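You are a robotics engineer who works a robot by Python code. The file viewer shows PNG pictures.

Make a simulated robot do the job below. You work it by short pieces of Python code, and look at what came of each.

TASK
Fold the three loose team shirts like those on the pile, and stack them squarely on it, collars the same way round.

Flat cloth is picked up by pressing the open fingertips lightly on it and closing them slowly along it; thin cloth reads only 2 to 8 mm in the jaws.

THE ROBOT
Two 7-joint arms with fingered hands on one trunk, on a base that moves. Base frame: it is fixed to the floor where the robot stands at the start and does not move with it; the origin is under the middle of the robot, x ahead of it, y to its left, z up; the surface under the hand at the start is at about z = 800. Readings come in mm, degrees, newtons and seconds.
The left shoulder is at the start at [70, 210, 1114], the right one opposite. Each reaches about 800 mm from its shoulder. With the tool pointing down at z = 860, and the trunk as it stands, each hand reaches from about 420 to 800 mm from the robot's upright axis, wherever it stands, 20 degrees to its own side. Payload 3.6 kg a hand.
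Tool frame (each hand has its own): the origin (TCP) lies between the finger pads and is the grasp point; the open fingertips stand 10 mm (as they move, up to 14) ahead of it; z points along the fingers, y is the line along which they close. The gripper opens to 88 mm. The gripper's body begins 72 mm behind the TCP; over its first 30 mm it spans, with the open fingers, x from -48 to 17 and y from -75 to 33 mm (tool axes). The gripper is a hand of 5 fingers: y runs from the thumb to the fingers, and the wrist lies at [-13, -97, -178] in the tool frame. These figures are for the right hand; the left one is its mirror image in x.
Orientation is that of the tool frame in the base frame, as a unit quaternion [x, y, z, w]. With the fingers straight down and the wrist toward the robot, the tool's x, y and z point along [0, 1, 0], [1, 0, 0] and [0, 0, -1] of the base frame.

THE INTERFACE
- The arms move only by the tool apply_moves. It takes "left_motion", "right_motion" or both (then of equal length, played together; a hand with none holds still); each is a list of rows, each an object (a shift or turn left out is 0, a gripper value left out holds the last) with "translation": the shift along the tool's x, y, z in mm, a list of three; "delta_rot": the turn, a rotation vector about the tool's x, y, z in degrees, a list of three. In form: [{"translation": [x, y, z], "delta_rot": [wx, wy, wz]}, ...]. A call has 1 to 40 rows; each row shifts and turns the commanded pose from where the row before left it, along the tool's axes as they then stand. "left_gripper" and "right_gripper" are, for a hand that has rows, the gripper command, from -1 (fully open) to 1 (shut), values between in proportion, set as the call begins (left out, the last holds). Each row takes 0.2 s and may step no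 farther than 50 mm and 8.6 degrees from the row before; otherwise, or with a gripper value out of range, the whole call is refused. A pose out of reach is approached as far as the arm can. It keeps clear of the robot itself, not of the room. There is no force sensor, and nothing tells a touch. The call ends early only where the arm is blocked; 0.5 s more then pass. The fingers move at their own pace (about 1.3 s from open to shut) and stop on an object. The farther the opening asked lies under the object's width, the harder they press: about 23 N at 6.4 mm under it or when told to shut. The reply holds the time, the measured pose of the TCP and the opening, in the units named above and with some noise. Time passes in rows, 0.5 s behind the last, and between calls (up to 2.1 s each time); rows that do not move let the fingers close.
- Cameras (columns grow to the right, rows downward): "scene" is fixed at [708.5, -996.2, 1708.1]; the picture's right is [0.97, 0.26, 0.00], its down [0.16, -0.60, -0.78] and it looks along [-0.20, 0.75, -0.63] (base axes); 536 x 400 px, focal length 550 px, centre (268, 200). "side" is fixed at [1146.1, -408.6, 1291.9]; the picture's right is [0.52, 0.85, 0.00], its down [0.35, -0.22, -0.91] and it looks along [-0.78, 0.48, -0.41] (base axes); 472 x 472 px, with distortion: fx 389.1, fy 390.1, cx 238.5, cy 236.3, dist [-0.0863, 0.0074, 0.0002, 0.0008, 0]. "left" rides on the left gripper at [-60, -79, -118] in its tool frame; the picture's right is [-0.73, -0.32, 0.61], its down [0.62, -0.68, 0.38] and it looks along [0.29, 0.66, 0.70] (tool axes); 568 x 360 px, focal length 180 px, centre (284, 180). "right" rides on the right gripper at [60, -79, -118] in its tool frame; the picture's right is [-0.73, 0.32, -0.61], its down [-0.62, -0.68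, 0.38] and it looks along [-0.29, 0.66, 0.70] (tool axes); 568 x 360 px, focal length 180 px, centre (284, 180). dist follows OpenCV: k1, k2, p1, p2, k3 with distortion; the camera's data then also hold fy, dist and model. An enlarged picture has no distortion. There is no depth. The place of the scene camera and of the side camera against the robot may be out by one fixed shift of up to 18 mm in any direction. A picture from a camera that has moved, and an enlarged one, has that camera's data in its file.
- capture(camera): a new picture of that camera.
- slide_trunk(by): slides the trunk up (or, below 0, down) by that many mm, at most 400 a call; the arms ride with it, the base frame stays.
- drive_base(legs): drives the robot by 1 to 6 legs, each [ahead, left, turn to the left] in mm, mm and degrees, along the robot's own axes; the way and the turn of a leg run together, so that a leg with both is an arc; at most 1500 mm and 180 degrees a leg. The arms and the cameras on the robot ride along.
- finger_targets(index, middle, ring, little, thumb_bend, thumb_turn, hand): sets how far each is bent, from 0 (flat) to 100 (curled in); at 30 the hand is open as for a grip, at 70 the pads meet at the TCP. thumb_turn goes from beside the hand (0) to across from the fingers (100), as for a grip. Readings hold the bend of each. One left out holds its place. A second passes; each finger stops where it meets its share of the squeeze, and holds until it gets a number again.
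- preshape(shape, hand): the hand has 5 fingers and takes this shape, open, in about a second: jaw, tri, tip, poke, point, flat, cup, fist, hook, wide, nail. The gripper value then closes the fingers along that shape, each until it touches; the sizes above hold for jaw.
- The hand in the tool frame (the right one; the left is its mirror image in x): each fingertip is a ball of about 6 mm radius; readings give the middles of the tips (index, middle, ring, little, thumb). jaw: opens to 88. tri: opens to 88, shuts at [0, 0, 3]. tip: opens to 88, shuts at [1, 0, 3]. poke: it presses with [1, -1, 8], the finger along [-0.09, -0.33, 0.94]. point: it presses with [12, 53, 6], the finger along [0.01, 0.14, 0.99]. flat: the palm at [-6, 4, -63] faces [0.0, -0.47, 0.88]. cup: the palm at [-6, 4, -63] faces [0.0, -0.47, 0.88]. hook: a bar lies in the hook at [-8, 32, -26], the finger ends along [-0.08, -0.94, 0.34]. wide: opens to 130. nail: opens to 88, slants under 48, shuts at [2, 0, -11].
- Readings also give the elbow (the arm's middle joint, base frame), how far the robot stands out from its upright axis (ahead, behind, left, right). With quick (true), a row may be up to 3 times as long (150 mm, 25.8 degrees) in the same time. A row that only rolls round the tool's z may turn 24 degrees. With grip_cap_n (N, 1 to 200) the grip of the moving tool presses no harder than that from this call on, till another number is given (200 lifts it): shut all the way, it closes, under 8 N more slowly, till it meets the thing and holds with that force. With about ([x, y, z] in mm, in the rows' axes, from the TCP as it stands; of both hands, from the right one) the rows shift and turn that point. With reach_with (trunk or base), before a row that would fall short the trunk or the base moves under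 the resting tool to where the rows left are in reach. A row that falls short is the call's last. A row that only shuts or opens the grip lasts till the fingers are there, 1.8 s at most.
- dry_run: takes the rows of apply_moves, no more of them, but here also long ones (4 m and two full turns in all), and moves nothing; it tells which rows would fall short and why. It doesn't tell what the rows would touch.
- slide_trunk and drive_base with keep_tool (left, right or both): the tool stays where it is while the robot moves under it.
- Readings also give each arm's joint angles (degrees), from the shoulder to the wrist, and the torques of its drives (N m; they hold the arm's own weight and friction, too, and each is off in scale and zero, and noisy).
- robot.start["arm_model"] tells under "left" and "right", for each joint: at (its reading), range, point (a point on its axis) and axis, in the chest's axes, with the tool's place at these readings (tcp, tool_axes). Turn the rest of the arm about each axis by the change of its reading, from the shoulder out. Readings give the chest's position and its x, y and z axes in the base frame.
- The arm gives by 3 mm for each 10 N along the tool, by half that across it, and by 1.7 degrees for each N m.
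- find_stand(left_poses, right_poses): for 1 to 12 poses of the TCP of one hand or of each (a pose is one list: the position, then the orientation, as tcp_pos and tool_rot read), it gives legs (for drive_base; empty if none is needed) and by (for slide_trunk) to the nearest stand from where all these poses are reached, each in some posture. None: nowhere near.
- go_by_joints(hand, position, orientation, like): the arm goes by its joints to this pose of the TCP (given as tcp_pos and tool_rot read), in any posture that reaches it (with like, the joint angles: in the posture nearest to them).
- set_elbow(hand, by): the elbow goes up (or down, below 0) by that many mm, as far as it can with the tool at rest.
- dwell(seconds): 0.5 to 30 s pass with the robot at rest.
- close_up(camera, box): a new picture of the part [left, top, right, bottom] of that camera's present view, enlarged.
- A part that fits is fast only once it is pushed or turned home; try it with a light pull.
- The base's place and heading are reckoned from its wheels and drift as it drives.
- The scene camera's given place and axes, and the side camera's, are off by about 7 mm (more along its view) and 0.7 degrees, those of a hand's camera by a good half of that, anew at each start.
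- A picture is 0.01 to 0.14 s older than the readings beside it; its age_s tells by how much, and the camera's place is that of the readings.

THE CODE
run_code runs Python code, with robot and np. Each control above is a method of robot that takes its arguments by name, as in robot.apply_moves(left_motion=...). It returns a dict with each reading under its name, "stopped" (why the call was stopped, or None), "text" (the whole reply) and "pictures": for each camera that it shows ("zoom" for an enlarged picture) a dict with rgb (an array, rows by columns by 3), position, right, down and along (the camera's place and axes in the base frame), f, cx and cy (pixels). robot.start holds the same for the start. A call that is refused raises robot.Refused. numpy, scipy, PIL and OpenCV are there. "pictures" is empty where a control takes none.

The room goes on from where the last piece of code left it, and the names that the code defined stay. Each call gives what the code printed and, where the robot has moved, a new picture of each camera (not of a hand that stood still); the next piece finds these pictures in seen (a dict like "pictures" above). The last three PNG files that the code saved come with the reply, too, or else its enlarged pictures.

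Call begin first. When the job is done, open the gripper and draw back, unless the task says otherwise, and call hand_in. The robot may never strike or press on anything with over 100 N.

Request:
begin()

```text
The code runs in /workdir/runs/start0.
time_s: 0.0
left_tcp_pos: [581.2, 100.0, 1059.4]
left_tool_rot: [0.708, 0.706, 0.0, -0.001]
left_finger_gap: 87.6
left_shape: jaw
left_bend: [30.0, 30.0, 30.0, 30.0, 30.0, 97.0]
left_fingertips: [[-4.8, 48.8, 1.7], [8.8, 50.0, 2.3], [22.8, 50.2, 0.5], [36.5, 48.8, -16.5], [-0.1, -49.7, 0.4]]
left_joint angles: [106.6, 34.2, -89.9, 97.0, 71.7, -80.9, 64.2]
left_joint torques: [13.37, -1.32, 6.46, -2.38, -0.39, 0.12, 0.09]
left_elbow: [330.9, 357.3, 1190.9]
right_tcp_pos: [442.2, -358.5, 1025.3]
right_tool_rot: [0.707, 0.707, -0.001, 0.0]
right_finger_gap: 87.4
right_shape: jaw
right_bend: [30.0, 30.0, 30.0, 30.0, 30.0, 97.0]
right_fingertips: [[5.4, 49.1, 2.0], [-9.5, 49.8, 3.1], [-22.3, 49.9, -0.1], [-35.1, 48.2, -16.4], [-0.3, -50.2, 0.3]]
right_joint angles: [9.6, 115.3, -6.0, 125.0, 89.9, -48.6, 40.1]
right_joint torques: [2.91, 8.62, 6.21, -1.43, -0.12, 0.42, 0.04]
right_elbow: [77.1, -489.9, 1246.2]
trunk travel left (down, up): [-650.0, 290.0]
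robot x, y, heading: [-1.2, -3.6, -0.2]
stands out: [645.0, 267.0, 420.0, 567.0]
chest position: [2.1, -0.6, 1114.2]
chest axes: [[1.0, 0.0, -0.0024], [0.0, 1.0, 0.0009], [0.0024, -0.0009, 1.0]]
at 0 s; pictures: scene, right, left, side
```

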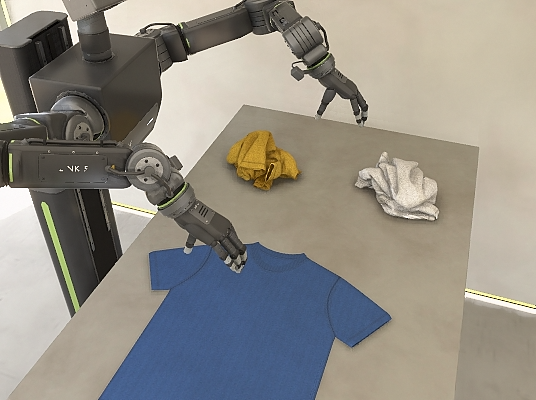

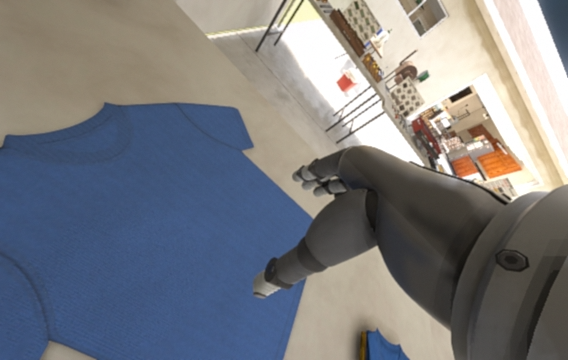

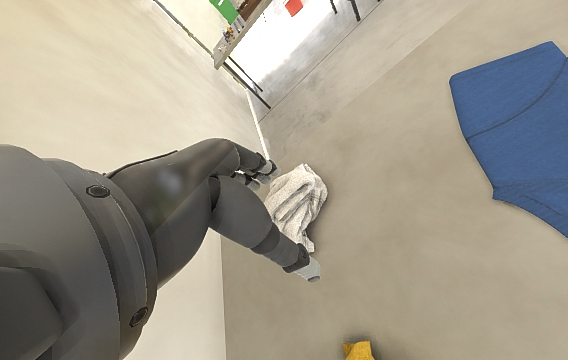

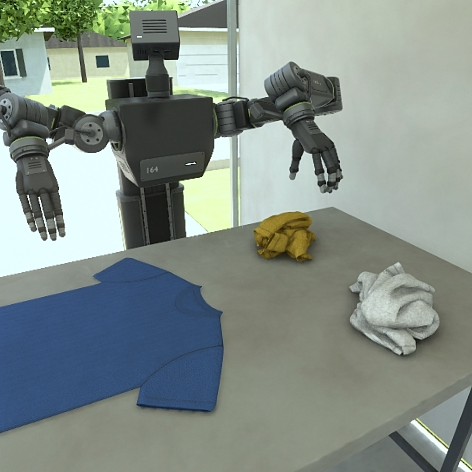

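```python
import json
s=robot.start
print(s.keys())
for k,v in s.items():
    if k not in('pictures','text'): print(k,v)
for k,p in s['pictures'].items():
    print(k,{a:b for a,b in p.items() if a!='rgb'})
r=robot.close_up(camera='right',box=[300,240,480,360])
print(r['text'])
```

```text
dict_keys(['stopped', 'text', 'time_s', 'left_tcp_pos', 'left_tool_rot', 'left_finger_gap', 'left_shape', 'left_bend', 'left_fingertips', 'left_joint angles', 'left_joint torques', 'left_elbow', 'right_tcp_pos', 'right_tool_rot', 'right_finger_gap', 'right_shape', 'right_bend', 'right_fingertips', 'right_joint angles', 'right_joint torques', 'right_elbow', 'trunk travel left (down, up)', 'robot x, y, heading', 'stands out', 'chest position', 'chest axes', 'pictures', 'arm_model'])
stopped None
time_s 0.0
left_tcp_pos [581.2, 100.0, 1059.4]
left_tool_rot [0.708, 0.706, 0.0, -0.001]
left_finger_gap 87.6
left_shape jaw
left_bend [30.0, 30.0, 30.0, 30.0, 30.0, 97.0]
left_fingertips [[-4.8, 48.8, 1.7], [8.8, 50.0, 2.3], [22.8, 50.2, 0.5], [36.5, 48.8, -16.5], [-0.1, -49.7, 0.4]]
left_joint angles [106.6, 34.2, -89.9, 97.0, 71.7, -80.9, 64.2]
left_joint torques [13.37, -1.32, 6.46, -2.38, -0.39, 0.12, 0.09]
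left_elbow [330.9, 357.3, 1190.9]
right_tcp_pos [442.2, -358.5, 1025.3]
right_tool_rot [0.707, 0.707, -0.001, 0.0]
right_finger_gap 87.4
right_shape jaw
right_bend [30.0, 30.0, 30.0, 30.0, 30.0, 97.0]
right_fingertips [[5.4, 49.1, 2.0], [-9.5, 49.8, 3.1], [-22.3, 49.9, -0.1], [-35.1, 48.2, -16.4], [-0.3, -50.2, 0.3]]
right_joint angles [9.6, 115.3, -6.0, 125.0, 89.9, -48.6, 40.1]
right_joint torques [2.91, 8.62, 6.21, -1.43, -0.12, 0.42, 0.04]
right_elbow [77.1, -489.9, 1246.2]
trunk travel left (down, up) [-650.0, 290.0]
robot x, y, heading [-1.2, -3.6, -0.2]
stands out [645.0, 267.0, 420.0, 567.0]
chest position [2.1, -0.6, 1114.2]
chest axes [[1.0, 0.0, -0.0024], [0.0, 1.0, 0.0009], [0.0024, -0.0009, 1.0]]
arm_model {'left': {'at': [106.65, 34.17, -89.89, 96.97, 71.69, -80.93, 64.25], 'range': [[-66.0, 170.0], [-23.0, 147.0], [-147.0, 147.0], [2.0, 144.0], [-164.0, 164.0], [-81.0, 81.0], [-172.0, 172.0]], 'point': [[67.3, 143.3, 0.2], [67.3, 211.2, 0.1], [140.2, 263.0, 22.1], [326.0, 359.5, 78.1], [391.5, 289.9, 98.1], [478.0, 113.8, 124.8], [511.3, 113.8, 81.0]], 'axis': [[0.0, -1.0, 0.0009], [-0.2888, 0.0008, 0.9574], [-0.7922, -0.5618, -0.2385], [0.2899, -0.0025, -0.9571], [-0.437, 0.8893, -0.1346], [-0.7173, -0.4349, -0.5444], [-0.6049, 0.0007, 0.7963]], 'slides': [False, False, False, False, False, False, False], 'tcp': [575.6, 101.1, -52.7], 'tool_axes': [[0.0001, 1.0, -0.0008], [1.0, -0.0001, 0.0038], [0.0038, -0.0008, -1.0]]}, 'right': {'at': [9.6, 115.28, -5.96, 125.03, 89.93, -48.61, 40.06], 'range': [[-66.0, 170.0], [-23.0, 147.0], [-147.0, 147.0], [2.0, 144.0], [-164.0, 164.0], [-81.0, 81.0], [-172.0, 172.0]], 'point': [[67.3, -141.4, 0.4], [67.3, -209.3, 0.5], [60.7, -292.5, 39.3], [74.2, -487.9, 132.0], [169.0, -465.2, 126.6], [338.7, -369.7, 90.9], [372.0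, -369.7, 47.1]], 'axis': [[0.0, -1.0, 0.0009], [-0.9856, -0.0001, -0.1692], [-0.0722, -0.9039, 0.4216], [-0.0498, 0.4255, 0.9036], [0.8572, 0.4826, -0.1799], [0.5125, -0.7651, 0.3898], [0.6046, -0.0007, -0.7965]], 'slides': [False, False, False, False, False, False, False], 'tcp': [436.2, -357.2, -86.6], 'tool_axes': [[0.0001, 1.0, -0.0009], [1.0, -0.0001, 0.0035], [0.0035, -0.0009, -1.0]]}}
scene {'position': array([ 708.5, -996.2, 1708.1]), 'right': array([0.9653, 0.2612, 0.    ]), 'down': array([ 0.1633, -0.6035, -0.7804]), 'along': array([-0.2039,  0.7534, -0.6252]), 'f': 549.5, 'cx': 268.0, 'cy': 200.0, 'age_s': 0.046}
right {'position': array([ 361.8, -298.9, 1141.5]), 'right': array([ 0.3237, -0.7259,  0.6069]), 'down': array([-0.6818, -0.6237, -0.3823]), 'along': array([ 0.656 , -0.29  , -0.6968]), 'f': 179.7, 'cx': 284.0, 'cy': 180.0, 'age_s': 0.02}
left {'position': array([ 499.9,   38.4, 1176.6]), 'right': array([-0.3238, -0.7262, -0.6064]), 'down': array([-0.6814,  0.6237, -0.383 ]), 'along': array([ 0.6564,  0.2891, -0.6968]), 'f': 179.7, 'cx': 284.0, 'cy': 180.0, 'age_s': 0.02}
side {'position': array([1146.1, -408.6, 1291.9]), 'right': array([0.5222, 0.8528, 0.    ]), 'down': array([ 0.3516, -0.2152, -0.9111]), 'along': array([-0.777 ,  0.4757, -0.4122]), 'f': 389.1, 'cx': 238.5, 'cy': 236.3, 'fy': 390.1, 'dist': array([-0.0863,  0.0074,  0.0002,  0.0008,  0.    ]), 'model': 'radial', 'age_s': 0.045}
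3.00 times; it has an f, cx and cy of its own
at 0 s; pictures: 002_zoom.png
```

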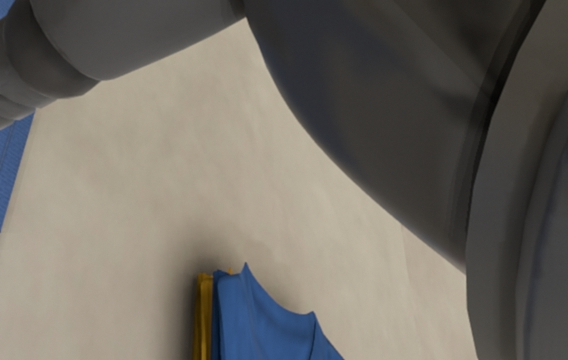

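```python
import numpy as np, cv2
from PIL import Image, ImageDraw
from scipy.spatial.transform import Rotation as R, Slerp
ZT=800.
def proj(p,P):
    P=np.asarray(P,float); d=P-p['position']
    x=d@p['right']; y=d@p['down']; z=d@p['along']
    zz=np.where(z>1,z,np.nan)
    x=x/zz;y=y/zz
    if 'dist' in p:
        k1,k2,p1,p2,k3=p['dist']; r2=x*x+y*y
        g=1+k1*r2+k2*r2*r2+k3*r2**3
        g=np.where(r2<1.5,g,np.nan)
        x,y=x*g+2*p1*x*y+p2*(r2+2*x*x), y*g+p1*(r2+2*y*y)+2*p2*x*y
    return np.stack([p['cx']+p['f']*x,p['cy']+p.get('fy',p['f'])*y],-1)
def ray(p,u,v):
    x=(u-p['cx'])/p['f']; y=(v-p['cy'])/p.get('fy',p['f'])
    if 'dist' in p:
        K=np.array([[p['f'],0,p['cx']],[0,p.get('fy',p['f']),p['cy']],[0,0,1]])
        x,y=cv2.undistortPoints(np.array([[[u,v]]],float),K,np.array(p['dist'],float))[0,0]
    d=x*p['right']+y*p['down']+p['along']
    return d/np.linalg.norm(d)
def bp(p,u,v,z=None):
    z=ZT if z is None else z
    d=ray(p,u,v); return p['position']+d*(z-p['position'][2])/d[2]
def tri(obs):
    A=np.zeros((3,3));b=np.zeros(3)
    for p,u,v in obs:
        d=ray(p,u,v);M=np.eye(3)-np.outer(d,d);A+=M;b+=M@p['position']
    X=np.linalg.solve(A,b)
    return X,[float(np.linalg.norm(np.cross(X-p['position'],ray(p,u,v)))) for p,u,v in obs]
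def ortho(p,xr=(150,1150),yr=(-1500,600),s=2.,z=None,grid=100,name=None):
    # picture: up=+x, left=+y
    z=ZT if z is None else z
    xs=np.arange(xr[1],xr[0],-s); ys=np.arange(yr[1],yr[0],-s)
    Y,X=np.meshgrid(ys,xs)
    uv=proj(p,np.stack([X,Y,np.full_like(X,z)],-1)); uv=np.nan_to_num(uv,nan=-10)-0.5
    im=cv2.remap(np.ascontiguousarray(p['rgb']),uv[...,0].astype(np.float32),uv[...,1].astype(np.float32),cv2.INTER_CUBIC)
    if grid:
        ov=im.copy()
        for x in range(int(np.ceil(xr[0]/grid))*grid,int(xr[1])+1,grid):
            r=int(round((xr[1]-x)/s)); cv2.line(ov,(0,r),(im.shape[1],r),(255,0,0),1)
        for y in range(int(np.ceil(yr[0]/grid))*grid,int(yr[1])+1,grid):
            c=int(round((yr[1]-y)/s)); cv2.line(ov,(c,0),(c,im.shape[0]),(255,0,0),1)
        im=cv2.addWeighted(im,0.7,ov,0.3,0)
        for x in range(int(np.ceil(xr[0]/grid))*grid,int(xr[1])+1,grid):
            r=int(round((xr[1]-x)/s)); cv2.putText(im,str(x),(2,r-2),cv2.FONT_HERSHEY_SIMPLEX,0.4,(255,255,0),1)
        for y in range(int(np.ceil(yr[0]/grid))*grid,int(yr[1])+1,grid):
            c=int(round((yr[1]-y)/s)); cv2.putText(im,str(y),(c+2,12),cv2.FONT_HERSHEY_SIMPLEX,0.4,(255,255,0),1)
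    if name: Image.fromarray(im).save(name)
    return im
P0=robot.start['pictures']
for k in ['scene','side','right']: ortho(P0[k],name=f'o_{k}.png')
```

```text
at 0 s; pictures: o_scene.png, o_side.png, o_right.png
```

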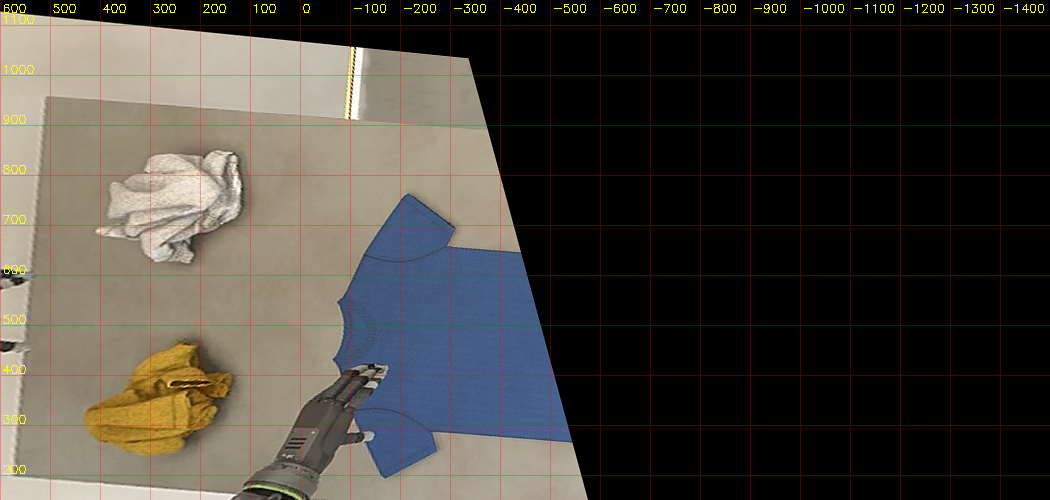

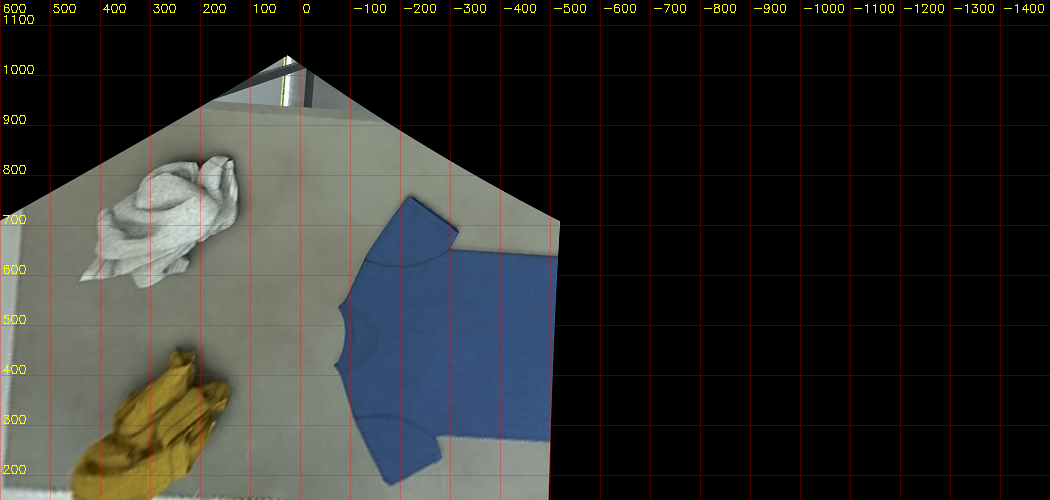

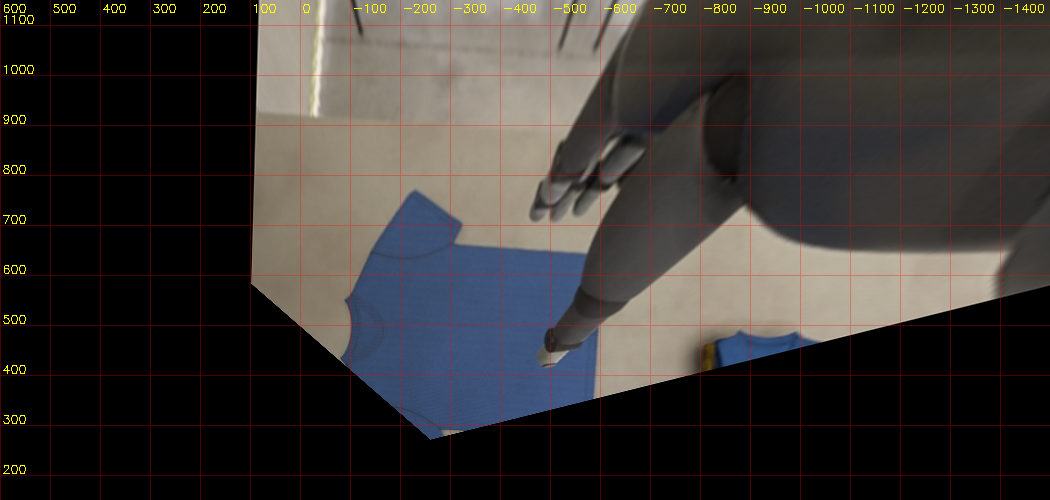

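```python
ST=dict(robot.start)
CMD={}
def meas(h): return np.array(ST[h+'_tcp_pos'],float), R.from_quat(ST[h+'_tool_rot'])
def sync(h=None):
    for k in (['left','right'] if h is None else [h]): CMD[k]=meas(k)
sync()
PICS={}
def upd(r):
    for k,v in r.items():
        if k!='pictures': ST[k]=v
    for k,v in r.get('pictures',{}).items(): PICS[k]=v
    return r
def status():
    for h in ['left','right']:
        p,q=meas(h); c=CMD[h]
        print(h,np.round(p,1),'err',np.round(p-c[0],1),'rot err %.1f'%np.degrees((c[1].inv()*q).magnitude()),'gap',ST[h+'_finger_gap'],'J',ST[h+'_joint angles'])
    print('t',ST['time_s'],'base',ST['robot x, y, heading'],'chest',ST['chest position'])
RD=R.from_matrix(np.array([[0,1,0],[1,0,0],[0,0,-1]]).T)
def ori(yaw=0,pitch=0,roll=0):
    # yaw: direction of tool y (thumb->fingers) from +x ; pitch>0: fingers tilt toward tool y (ahead); roll about that heading
    return R.from_euler('z',yaw,degrees=True)*R.from_euler('x',roll,degrees=True)*R.from_euler('y',-pitch,degrees=True)*RD
def interp(a,b,n,ease=False):
    sl=Slerp([0,1],R.concatenate([a[1],b[1]]))
    out=[]
    for i in range(1,n+1):
        t=i/n
        if ease: t=0.5-0.5*np.cos(np.pi*t)
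        out.append((a[0]+(b[0]-a[0])*t,sl(min(t,1.0))))
    return out
def nsteps(a,b,v=40,w=7.5):
    return max(1,int(np.ceil(max(np.linalg.norm(b[0]-a[0])/v,np.degrees((a[1].inv()*b[1]).magnitude())/w))))
def torows(c,poses):
    rows=[]
    for p in poses:
        rows.append({'translation':[float(x) for x in c[1].inv().apply(p[0]-c[0])],'delta_rot':[float(x) for x in (c[1].inv()*p[1]).as_rotvec(degrees=True)]}); c=p
    return rows
def play(L=None,Rr=None,lg=None,rg=None,**kw):
    n=len(L) if L is not None else len(Rr)
    r=None
    for i in range(0,n,40):
        a=dict(kw)
        if L is not None:
            a['left_motion']=torows(CMD['left'],L[i:i+40])
            if lg is not None:a['left_gripper']=lg
        if Rr is not None:
            a['right_motion']=torows(CMD['right'],Rr[i:i+40])
            if rg is not None:a['right_gripper']=rg
        r=upd(robot.apply_moves(**a))
        if L is not None: CMD['left']=L[i:i+40][-1]
        if Rr is not None: CMD['right']=Rr[i:i+40][-1]
        if r['stopped']:
            print('STOPPED:',r['stopped']); sync(); raise RuntimeError('stopped: '+str(r['stopped']))
    return r
def mk(h,t,c=None):
    c=CMD[h] if c is None else c
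    if isinstance(t,tuple): return (c[0] if t[0] is None else np.array(t[0],float), c[1] if t[1] is None else t[1])
    return (np.array(t,float),c[1])
def plan(L=None,Rr=None,v=40,w=7.5):
    # L,Rr: lists of waypoints
    n=len(L) if L is not None else len(Rr)
    cl,cr=CMD['left'],CMD['right']; PL=[];PR=[]
    for i in range(n):
        k=1
        if L is not None: tl=mk('left',L[i],cl); k=max(k,nsteps(cl,tl,v,w))
        if Rr is not None: tr=mk('right',Rr[i],cr); k=max(k,nsteps(cr,tr,v,w))
        if L is not None: PL+=interp(cl,tl,k); cl=tl
        if Rr is not None: PR+=interp(cr,tr,k); cr=tr
    return (PL if L is not None else None),(PR if Rr is not None else None)
def go(L=None,Rr=None,v=40,w=7.5,**kw):
    PL,PR=plan(L,Rr,v,w); return play(PL,PR,**kw)
def dry(L=None,Rr=None):
    a={}
    if L is not None: a['left_motion']=torows(CMD['left'],[mk('left',t) for t in L])
    if Rr is not None: a['right_motion']=torows(CMD['right'],[mk('right',t) for t in Rr])
    r=robot.dry_run(**a); return r
def cap(c):
    r=robot.capture(camera=c); upd(r); return r['pictures'][c]
def zoom(c,box):
    r=robot.close_up(camera=c,box=[int(b) for b in box]); return r['pictures']['zoom']
r=dry(Rr=[([330,-600,1100],ori(-70,-15))]); print(r)
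```

```text
{'stopped': None, 'text': 'every row is in reach\nright fingertips at the last pose, as now bent (base frame): [[348.0, -642.0, 1085.0], [335.0, -648.0, 1084.0], [322.0, -653.0, 1087.0], [311.0, -660.0, 1103.0], [311.0, -554.0, 1112.0]]', 'every row is in reach': '', 'right fingertips at the last pose, as now bent (base frame)': [[348.0, -642.0, 1085.0], [335.0, -648.0, 1084.0], [322.0, -653.0, 1087.0], [311.0, -660.0, 1103.0], [311.0, -554.0, 1112.0]], 'pictures': {}}
at 0 s; pictures: scene, side
```

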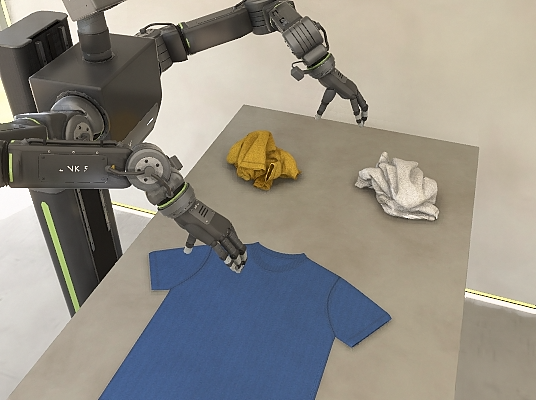

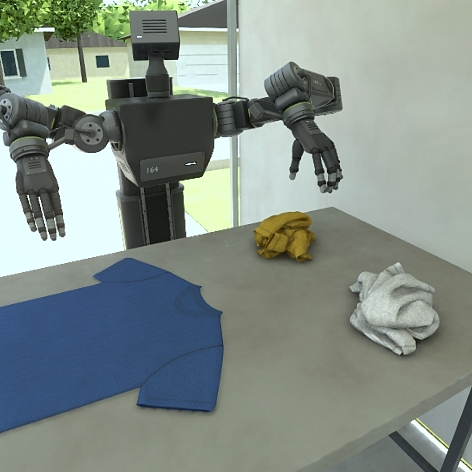

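```python
T=([250,-780,1080],ori(-60,0))
print(dry(Rr=[T])['text'])
go(Rr=[T]); status()
ortho(PICS['right'],xr=(0,900),yr=(-1400,-400),s=1.25,name='o.png')
```

```text
every row is in reach
right fingertips at the last pose, as now bent (base frame): [[276.0, -820.0, 1077.0], [265.0, -828.0, 1076.0], [253.0, -835.0, 1079.0], [240.0, -839.0, 1095.0], [223.0, -737.0, 1078.0]]
left [ 581.    99.8 1059.8] err [-0.2 -0.2  0.4] rot err 0.0 gap 87.6 J [106.6, 34.1, -89.9, 96.8, 71.8, -80.9, 64.1]
right [ 245.2 -779.3 1079.2] err [-4.8  0.7 -0.8] rot err 0.4 gap 87.4 J [37.2, 123.2, -52.1, 69.5, 106.2, -55.1, 19.5]
t 3.7 base [-1.2, -3.6, -0.2] chest [1.2, -1.8, 1113.3]
Traceback (most recent call last):
  File "code4", line 5, in <module>
    ortho(PICS['right'],xr=(0,900),yr=(-1400,-400),s=1.25,name='o.png')
          ~~~~^^^^^^^^^
KeyError: 'right'
at 4 s; pictures: scene, right, side
```

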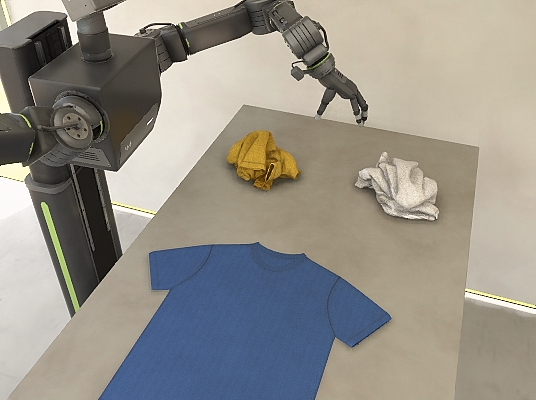

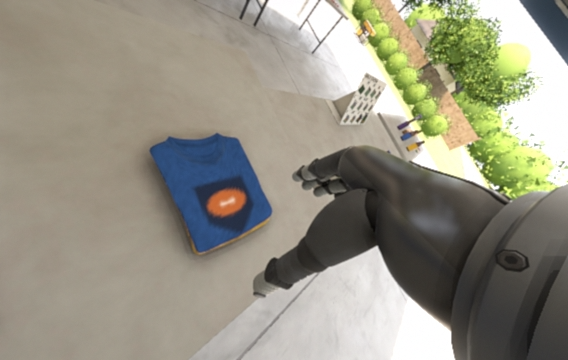

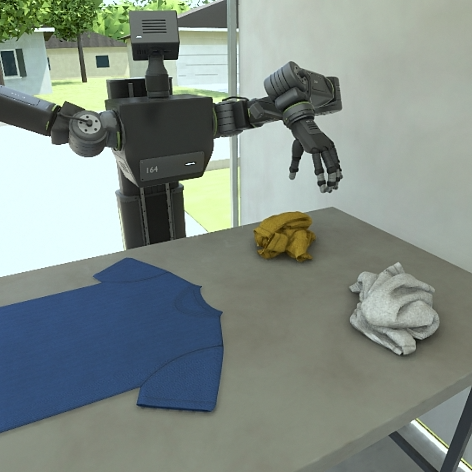

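```python
pA=cap('right')
zA=zoom('right',[120,110,300,270])
Image.fromarray(zA['rgb']).resize((zA['rgb'].shape[1]*2,zA['rgb'].shape[0]*2),Image.LANCZOS).save('z.png')
print(zA['rgb'].shape)
ortho(pA,xr=(0,900),yr=(-1400,-400),s=1.25,name='o.png')
ortho(zA,xr=(150,550),yr=(-1100,-700),s=0.6,z=830,grid=50,name='o2.png')
```

```text
(360, 568, 3)
at 4 s; pictures: z.png, o.png, o2.png
```

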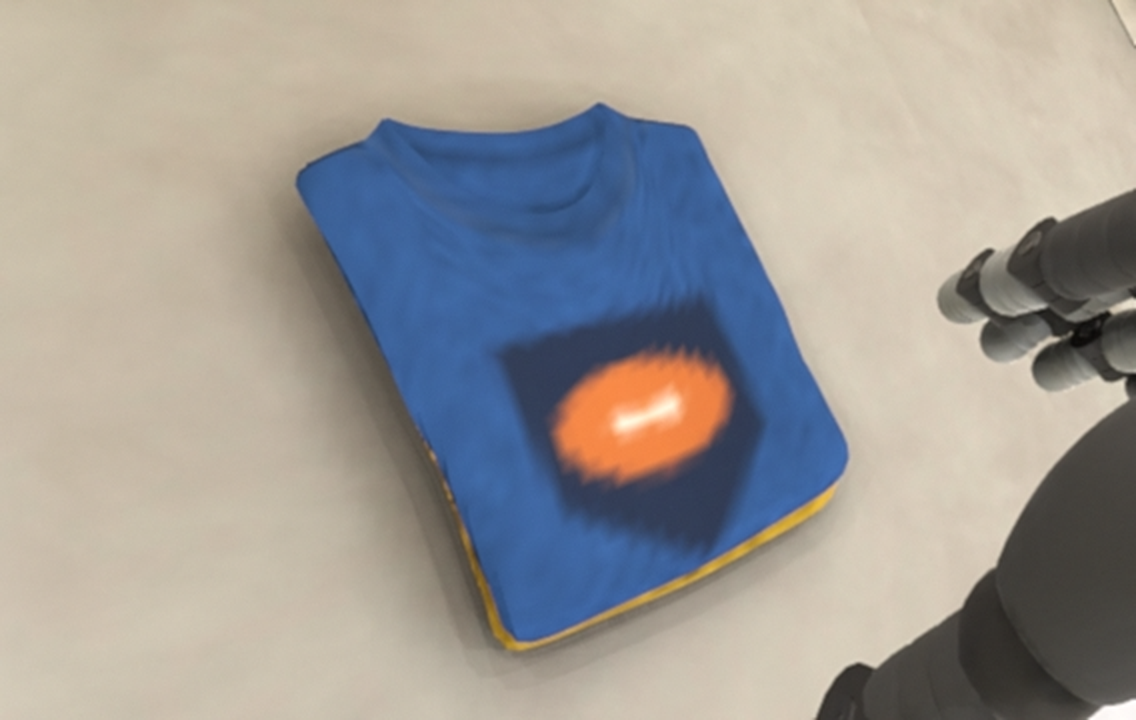

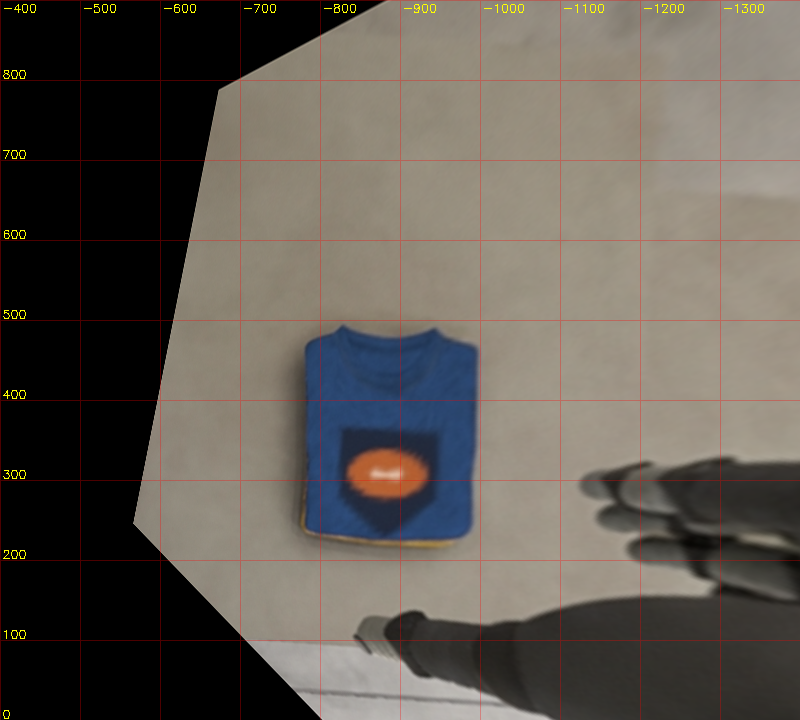

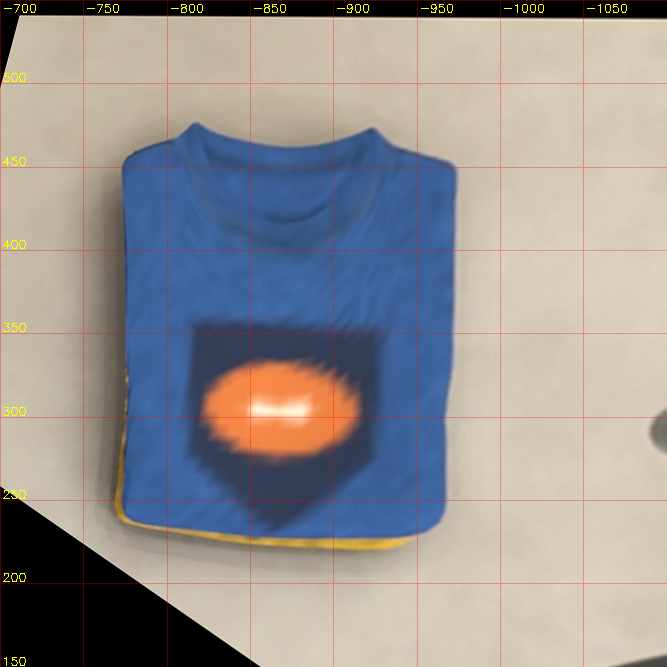

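```python
T=([270,-700,900],ori(-100,25))
print(dry(Rr=[T])['text'])
T=([300,-700,900],ori(-85,25))
print(dry(Rr=[T])['text'])
```

```text
every row is in reach
right fingertips at the last pose, as now bent (base frame): [[265.0, -745.0, 918.0], [251.0, -744.0, 918.0], [237.0, -740.0, 920.0], [226.0, -729.0, 934.0], [275.0, -655.0, 877.0]]
every row is in reach
right fingertips at the last pose, as now bent (base frame): [[307.0, -744.0, 918.0], [293.0, -747.0, 918.0], [279.0, -747.0, 920.0], [265.0, -739.0, 934.0], [294.0, -655.0, 877.0]]
at 4 s; pictures: scene, side
```

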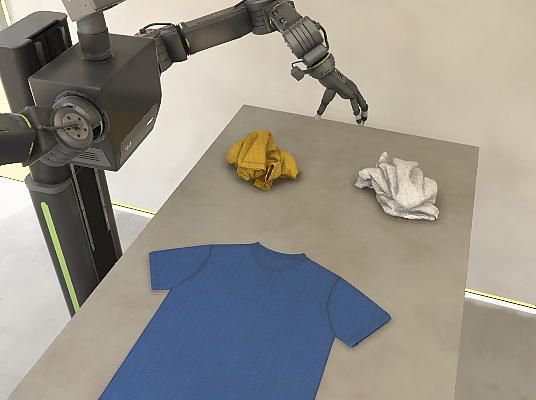

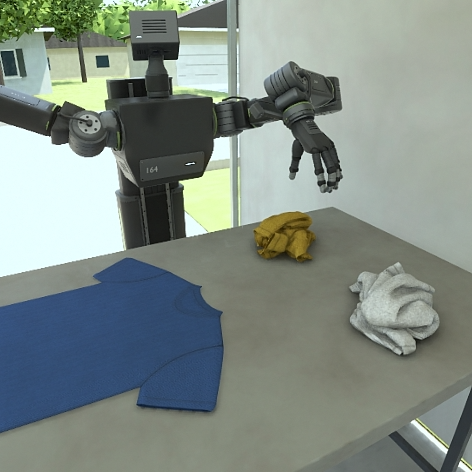

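```python
import time
t0=time.time()
go(Rr=[([270,-700,900],ori(-100,20))]); status(); print(time.time()-t0)
pB=cap('right')
def zoomP(c,pic,pts,m=6,name=None,scale=2):
    uv=proj(pic,np.array(pts,float)); H,W=pic['rgb'].shape[:2]
    box=[max(0,np.nanmin(uv[:,0])-m),max(0,np.nanmin(uv[:,1])-m),min(W,np.nanmax(uv[:,0])+m),min(H,np.nanmax(uv[:,1])+m)]
    z=zoom(c,box)
    if name: Image.fromarray(z['rgb']).resize((int(z['rgb'].shape[1]*scale),int(z['rgb'].shape[0]*scale)),Image.LANCZOS).save(name)
    return z
zB=zoomP('right',pB,[[230,-770,800],[480,-770,800],[480,-970,840],[230,-970,840]],name='z.png')
```

```text
left [ 581.    99.7 1059.8] err [-0.2 -0.3  0.4] rot err 0.0 gap 87.6 J [106.7, 34.2, -89.9, 96.9, 71.8, -81.0, 64.1]
right [ 266.1 -698.6  899.6] err [-3.9  1.4 -0.4] rot err 0.2 gap 87.6 J [13.9, 115.0, -54.5, 106.6, 46.0, -71.7, 129.0]
t 5.5 base [-1.2, -3.6, -0.2] chest [1.7, -1.7, 1113.1]
1.3945105075836182
at 5 s; pictures: scene, right, side, z.png
```

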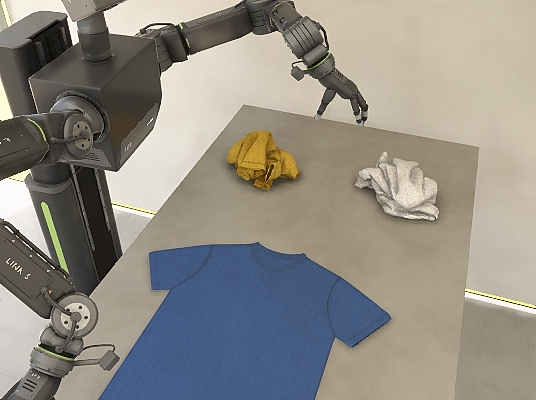

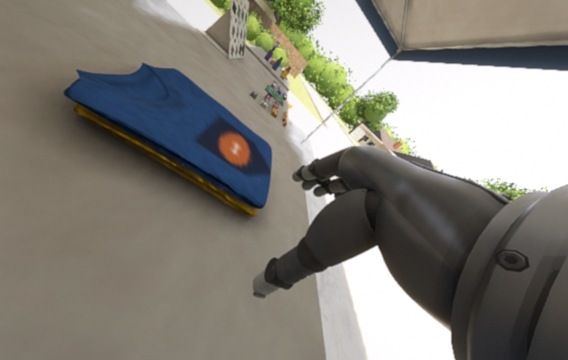

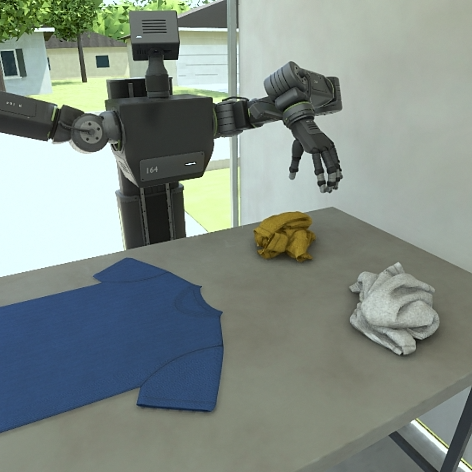

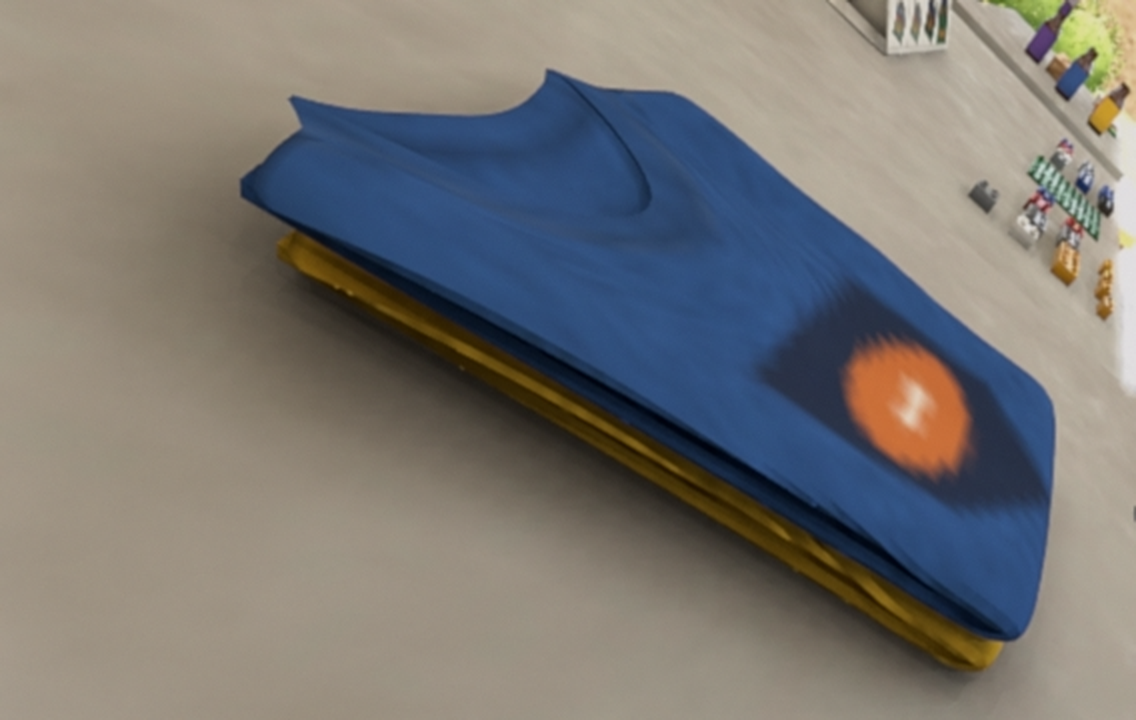

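```python
for n,a,b in [('tipL',(386,121),(293,97)),('tipR',(600,104),(549,70)),('print',(644,415),(912,406)),('nearL',(517,640),(1017,636)),('farL',(298,180),(243,186)),('farR',(695,130),(680,95)),('nearR',(848,460),(1052,400))]:
    X,e=tri([(zA,a[0]/2,a[1]/2),(zB,b[0]/2,b[1]/2)]); print(n,X.round(1),np.round(e,1))
# table-plane check: sleeve corners in the start pictures
for n,a,b,c in [('sleeve far top',(391,318),(215,410),(240,108)),('sleeve far bottom',(352,347),(137,404),(254,147)),('collar far',(304,253),(222,311),(105,102))]:
    X,e=tri([(P0['scene'],*a),(P0['side'],*b),(P0['right'],*c)]); print(n,X.round(1),np.round(e,1))
```

```text
tipL [ 478.5 -817.9  827.1] [1. 1.]
tipR [ 475.8 -925.7  826.2] [0.7 0.7]
print [ 303.9 -863.8  832.6] [0.3 0.3]
nearL [ 240.6 -773.9  831.4] [0.9 0.9]
farL [ 455.4 -774.2  830. ] [2.6 2.6]
farR [ 448.3 -971.   833.6] [0.8 0.8]
nearR [ 234.6 -956.1  836.5] [1.9 1.9]
sleeve far top [ 765.7 -226.2  812.4] [3.8 7.3 7.3]
sleeve far bottom [ 694.3 -319.7  811.1] [2.6 2.1 4.3]
collar far [548.1 -86.6 810.3] [2.4 3.7 6. ]
at 5 s; pictures: none, as the robot has not moved
```

```python
from scipy.optimize import least_squares
AM=robot.start['arm_model']
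def rotm(a,t):
    K=np.array([[0,-a[2],a[1]],[a[2],0,-a[0]],[-a[1],a[0],0]]); return np.eye(3)+np.sin(t)*K+(1-np.cos(t))*K@K
MD={h:dict(at=np.array(AM[h]['at']),rg=np.array(AM[h]['range']),pt=np.array(AM[h]['point']),ax=np.array(AM[h]['axis'])/np.linalg.norm(AM[h]['axis'],axis=1)[:,None],tcp=np.array(AM[h]['tcp']),Rt=np.array(AM[h]['tool_axes']).T) for h in AM}
def fk(h,q,full=False):
    m=MD[h];Rm=np.eye(3);t=np.zeros(3);pts=[];axs=[]
    for i in range(7):
        pts.append(Rm@m['pt'][i]+t);axs.append(Rm@m['ax'][i])
        Ri=rotm(m['ax'][i],np.radians(q[i]-m['at'][i]))
        t=t+Rm@(m['pt'][i]-Ri@m['pt'][i]);Rm=Rm@Ri
    p=Rm@m['tcp']+t;Ro=Rm@m['Rt']
    return (p,Ro,np.array(pts),np.array(axs)) if full else (p,Ro)
def ik(h,p,Rq,q0,it=60,marg=3):
    m=MD[h];q=np.array(q0,float);Rt=Rq.as_matrix();lo=m['rg'][:,0]+marg;hi=m['rg'][:,1]-marg
    for k in range(it):
        pp,Ro,pts,axs=fk(h,q,True)
        ep=p-pp; er=R.from_matrix(Rt@Ro.T).as_rotvec()*200
        e=np.r_[ep,er]
        if np.linalg.norm(e)<0.5:break
        J=np.vstack([np.cross(axs,pp-pts).T,axs.T*200])
        n=np.linalg.norm(e)
        if n>80:e=e*80/n
        free=np.ones(7,bool)
        for _ in range(3):
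            Jf=J*free
            dq=np.degrees(Jf.T@np.linalg.solve(Jf@Jf.T+200*np.eye(6),e))
            bad=((q<=lo+1e-6)&(dq<0))|((q>=hi-1e-6)&(dq>0))
            if not bad.any():break
            free&=~bad
        q=np.clip(q+dq,lo,hi)
    return q,float(np.linalg.norm(np.r_[ep,er]))
for h in ['left','right']:
    p,Ro=fk(h,ST[h+'_joint angles']); print(h,p+np.array(ST['chest position']),ST[h+'_tcp_pos'])
SEEDS=[[20,70,-50,100,70,-50,60],[40,40,-60,90,60,-60,60],[10,110,-10,120,90,-50,40],[70,60,-80,90,80,-60,40],[20,40,-30,90,20,-50,100]]
def reach(h,p,Rq,chest=(0,0,1114),hd=0):
    Rb=R.from_euler('z',hd,degrees=True).inv()
    best=None
    for s in SEEDS:
        q,e=ik(h,Rb.apply(np.array(p,float)-np.array(chest)),Rb*Rq,s,it=40)
        if best is None or e<best[1]:best=(q,e)
        if e<1:break
    return best
t0=time.time()
for cz in [1114,1214,1314]:
  for yaw in [0,45,90]:
    print(cz,yaw,''.join('#' if reach('right',[x,-180,812],ori(yaw),(0,0,cz))[1]<1 else '.' for x in range(150,901,50)))
print(time.time()-t0)
```

```text
left [ 577.28325604  100.04479724 1060.64718746] [581.0, 99.7, 1059.8]
right [ 264.66619389 -700.18993902  901.55305497] [266.1, -698.6, 899.6]
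1114 0 .....########...
1114 45 ....########....
1114 90 ...#######......
1214 0 ...#########....
1214 45 ..#########.....
1214 90 .#########......
1314 0 ###########.....
1314 45 ##########......
1314 90 #########.......
5.608585834503174
at 5 s; pictures: none, as the robot has not moved
```

```python
W=[([250,-700,1000],ori(-90,10)),([-60,-680,1000],ori(-90,0)),([-60,-640,680],ori(-80,0))]
print(dry(Rr=W)['text'])
```

```text
right hand would fall short: row 2, 3 (row 2: joint 2, 6 at its end (1 is at the shoulder); short by 130.0 mm and 4.0 degrees; another posture of the arm reaches the last pose; with reach_with the robot looks for a place from which the rows are in reach)
right fingertips at the last pose, as now bent (base frame): [[-49.0, -686.0, 677.0], [-62.0, -690.0, 676.0], [-76.0, -692.0, 679.0], [-89.0, -693.0, 695.0], [-71.0, -590.0, 678.0]]
at 5 s; pictures: scene, side
```

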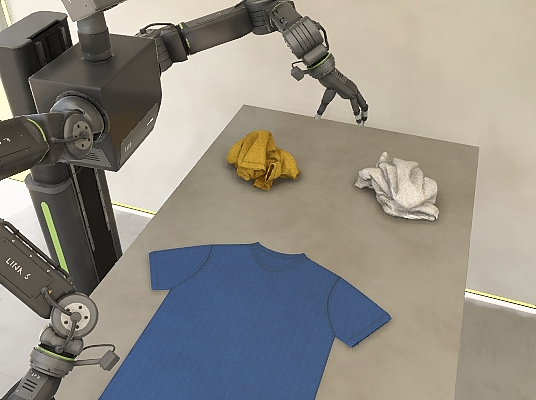

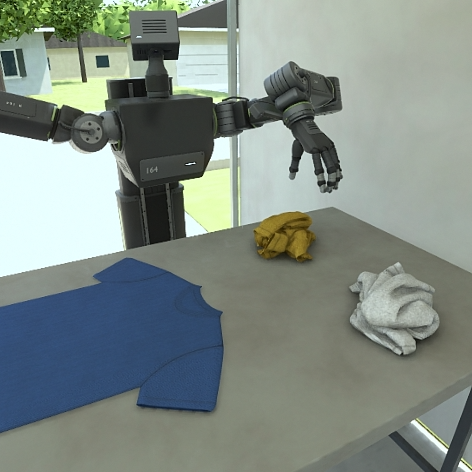

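```python
go(Rr=[([290,-650,1000],ori(-80,10)),([400,-380,1020],ori(0,0))]); status()
def trunk(by,keep=None):
    r=upd(robot.slide_trunk(by=float(by),**({'keep_tool':keep} if keep else {})))
    if r['stopped']: print('STOPPED',r['stopped'])
    sync(); return r
def drive(legs,keep=None):
    r=upd(robot.drive_base(legs=[[float(a) for a in l] for l in legs],**({'keep_tool':keep} if keep else {})))
    if r['stopped']: print('STOPPED',r['stopped'])
    sync(); return r
def drive_to(x,y,hd=None,keep=None):
    bx,by,bh=ST['robot x, y, heading']; hd=bh if hd is None else hd
    d=R.from_euler('z',-bh,degrees=True).apply([x-bx,y-by,0])
    legs=[[d[0],d[1],0]]
    if abs(hd-bh)>0.4: legs.append([0,0,hd-bh])
    return drive(legs,keep)
trunk(100)
r=drive_to(-380,0,-4.4); status()
```

```text
left [ 581.1   99.8 1059.7] err [-0.1 -0.2  0.3] rot err 0.0 gap 87.6 J [106.7, 34.1, -89.9, 96.9, 71.8, -81.0, 64.2]
right [ 398.8 -379.5 1020.3] err [-1.2  0.5  0.3] rot err 0.2 gap 87.7 J [26.7, 121.2, -25.7, 130.4, 93.8, -42.9, 34.0]
t 8.8 base [-1.2, -3.6, -0.2] chest [2.3, -0.5, 1114.2]
left [ 204.5   57.3 1156.4] err [0. 0. 0.] rot err 0.0 gap 87.6 J [106.7, 34.1, -89.8, 96.8, 71.8, -81.0, 64.1]
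right [ -13.5 -406.3 1120.2] err [0. 0. 0.] rot err 0.0 gap 87.7 J [26.7, 121.2, -25.6, 130.2, 94.1, -43.0, 33.9]
t 14.2 base [-380.4, 5.6, -4.4] chest [-379.4, 3.0, 1213.2]
at 14 s; pictures: scene, right, left, side
```

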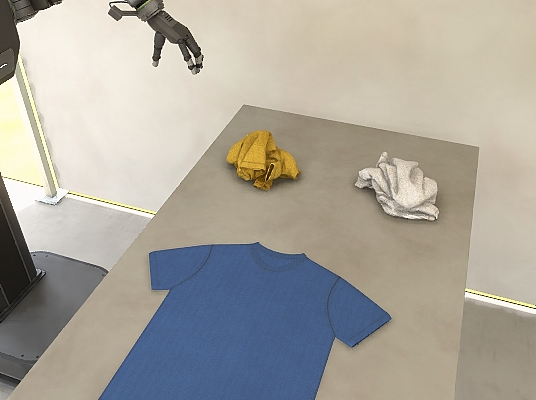

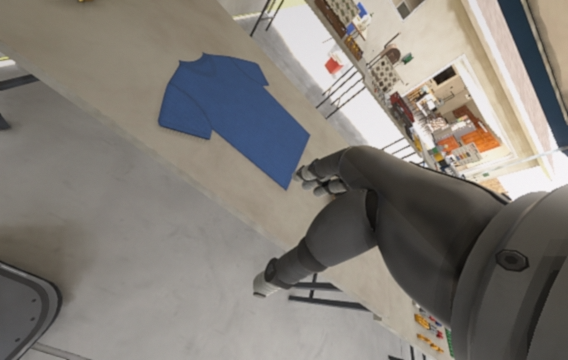

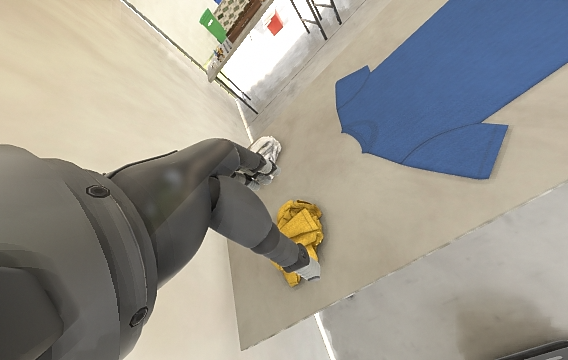

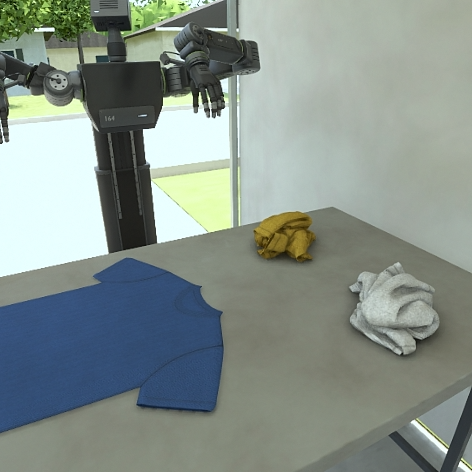

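```python
pr=seen['right'];pl=seen['left'];ps=seen['scene']
print('leg foot R',bp(pr,289,298,0).round(), bp(pr,312,276,0).round())
print('leg foot L',bp(pr,8,125,0).round())
print('wall base',bp(ps,155,213,0).round(),bp(ps,470,292,0).round(),bp(ps,50,198,0).round())
print('base corner',bp(pr,60,295,150).round(),bp(ps,105,270,150).round(),bp(ps,50,252,150).round())
ortho(pr,xr=(-700,1100),yr=(-1600,900),s=2.5,z=0,grid=200,name='o.png')
ortho(pr,xr=(0,1000),yr=(-1400,600),s=2,name='o2.png')
ortho(pl,xr=(0,1000),yr=(-1400,600),s=2,name='o3.png')
```

```text
leg foot R [  129. -1317.     0.] [  351. -1509.     0.]
leg foot L [279. 464.   0.]
wall base [-349.  823.    0.] [1111.  695.    0.] [-904.  793.    0.]
base corner [-192. -195.  150.] [-301.  292.  150.] [-565.  325.  150.]
at 14 s; pictures: o.png, o2.png, o3.png
```

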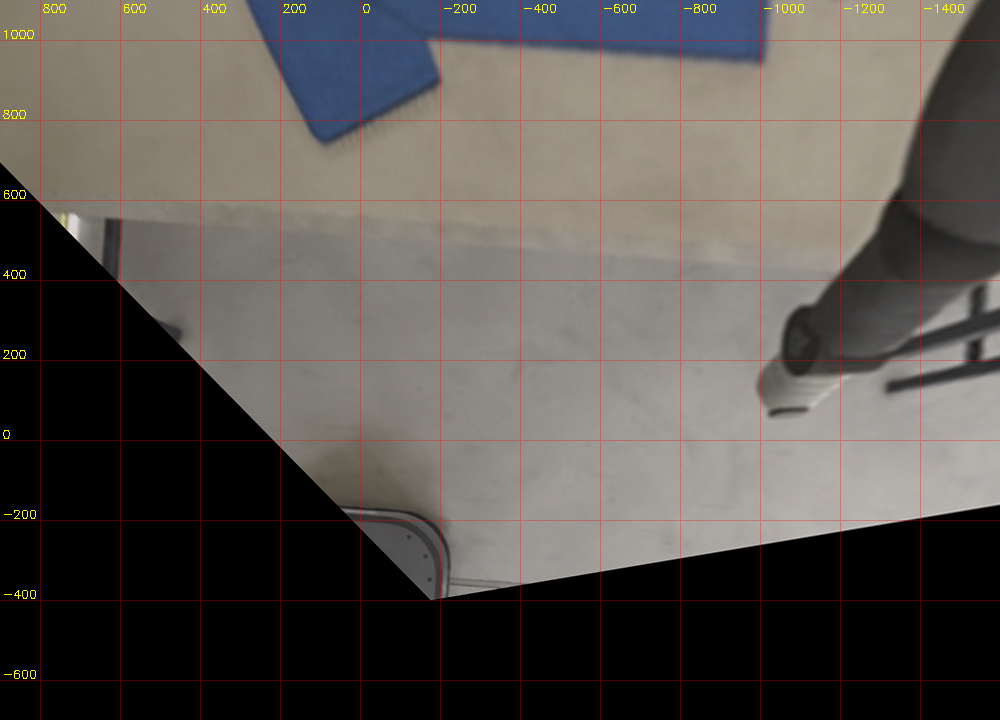

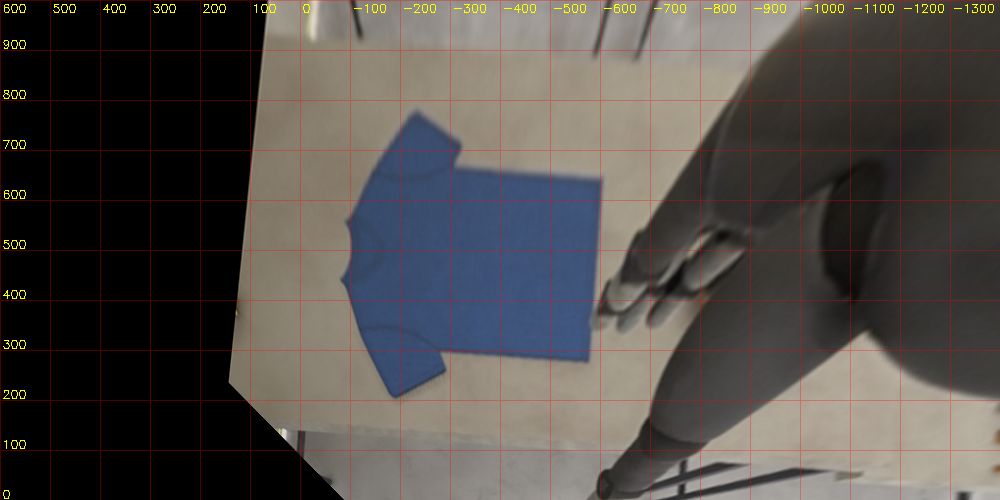

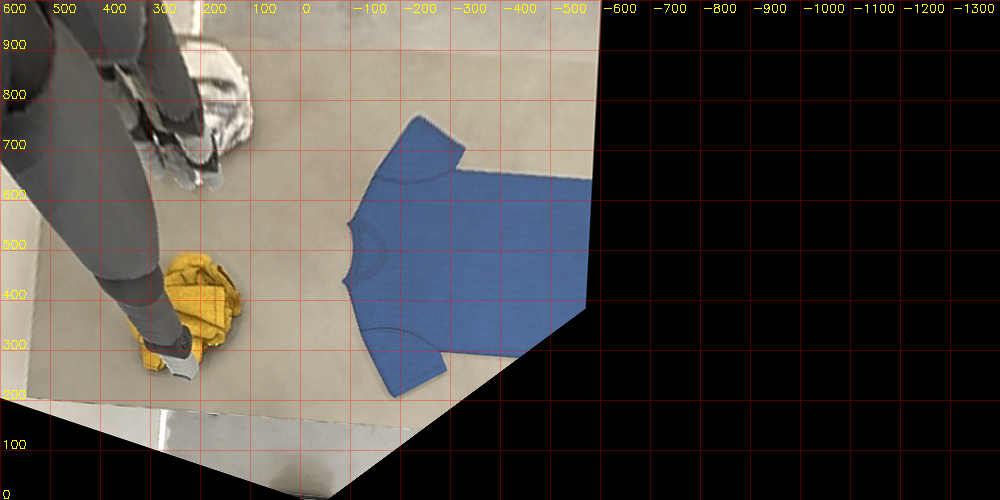

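```python
def rel(p):
    bx,by,bh=ST['robot x, y, heading']
    return R.from_euler('z',bh,degrees=True).apply([p[0],p[1],0])+np.array([bx,by,p[2]])
def hd(): return ST['robot x, y, heading'][2]
def rori(yaw=0,pitch=0,roll=0): return ori(yaw+hd(),pitch,roll)
L=[(rel([480,230,1080]),rori(0))];Rr=[(rel([480,-230,1080]),rori(0))]
print(dry(L,Rr)['text'])
go(L,Rr)
drive_to(-200,-385); status()
pl=cap('left');pr=cap('right')
a=ortho(pl,xr=(100,900),yr=(-750,50),s=1.25);b=ortho(pr,xr=(100,900),yr=(-750,50),s=1.25)
Image.fromarray(np.hstack([a,b])).save('o.png')
```

```text
every row is in reach
left fingertips at the last pose, as now bent (base frame): [[164.0, 191.0, 1081.0], [166.0, 205.0, 1080.0], [167.0, 219.0, 1083.0], [166.0, 232.0, 1099.0], [65.0, 203.0, 1082.0]]
right fingertips at the last pose, as now bent (base frame): [[130.0, -259.0, 1078.0], [130.0, -273.0, 1077.0], [129.0, -287.0, 1080.0], [126.0, -299.0, 1096.0], [31.0, -256.0, 1078.0]]
left [ 296.2 -192.6 1082.5] err [0. 0. 0.] rot err 0.0 gap 87.6 J [117.2, 66.5, -110.9, 127.5, 67.6, -69.4, 65.9]
right [ 260.9 -651.5 1078.9] err [0. 0. 0.] rot err 0.0 gap 87.7 J [-28.2, 133.9, 24.5, 127.8, 72.7, -42.9, 79.1]
t 19.5 base [-200.6, -386.5, -4.6] chest [-197.9, -388.2, 1212.5]
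at 20 s; pictures: scene, right, left, side, o.png
```

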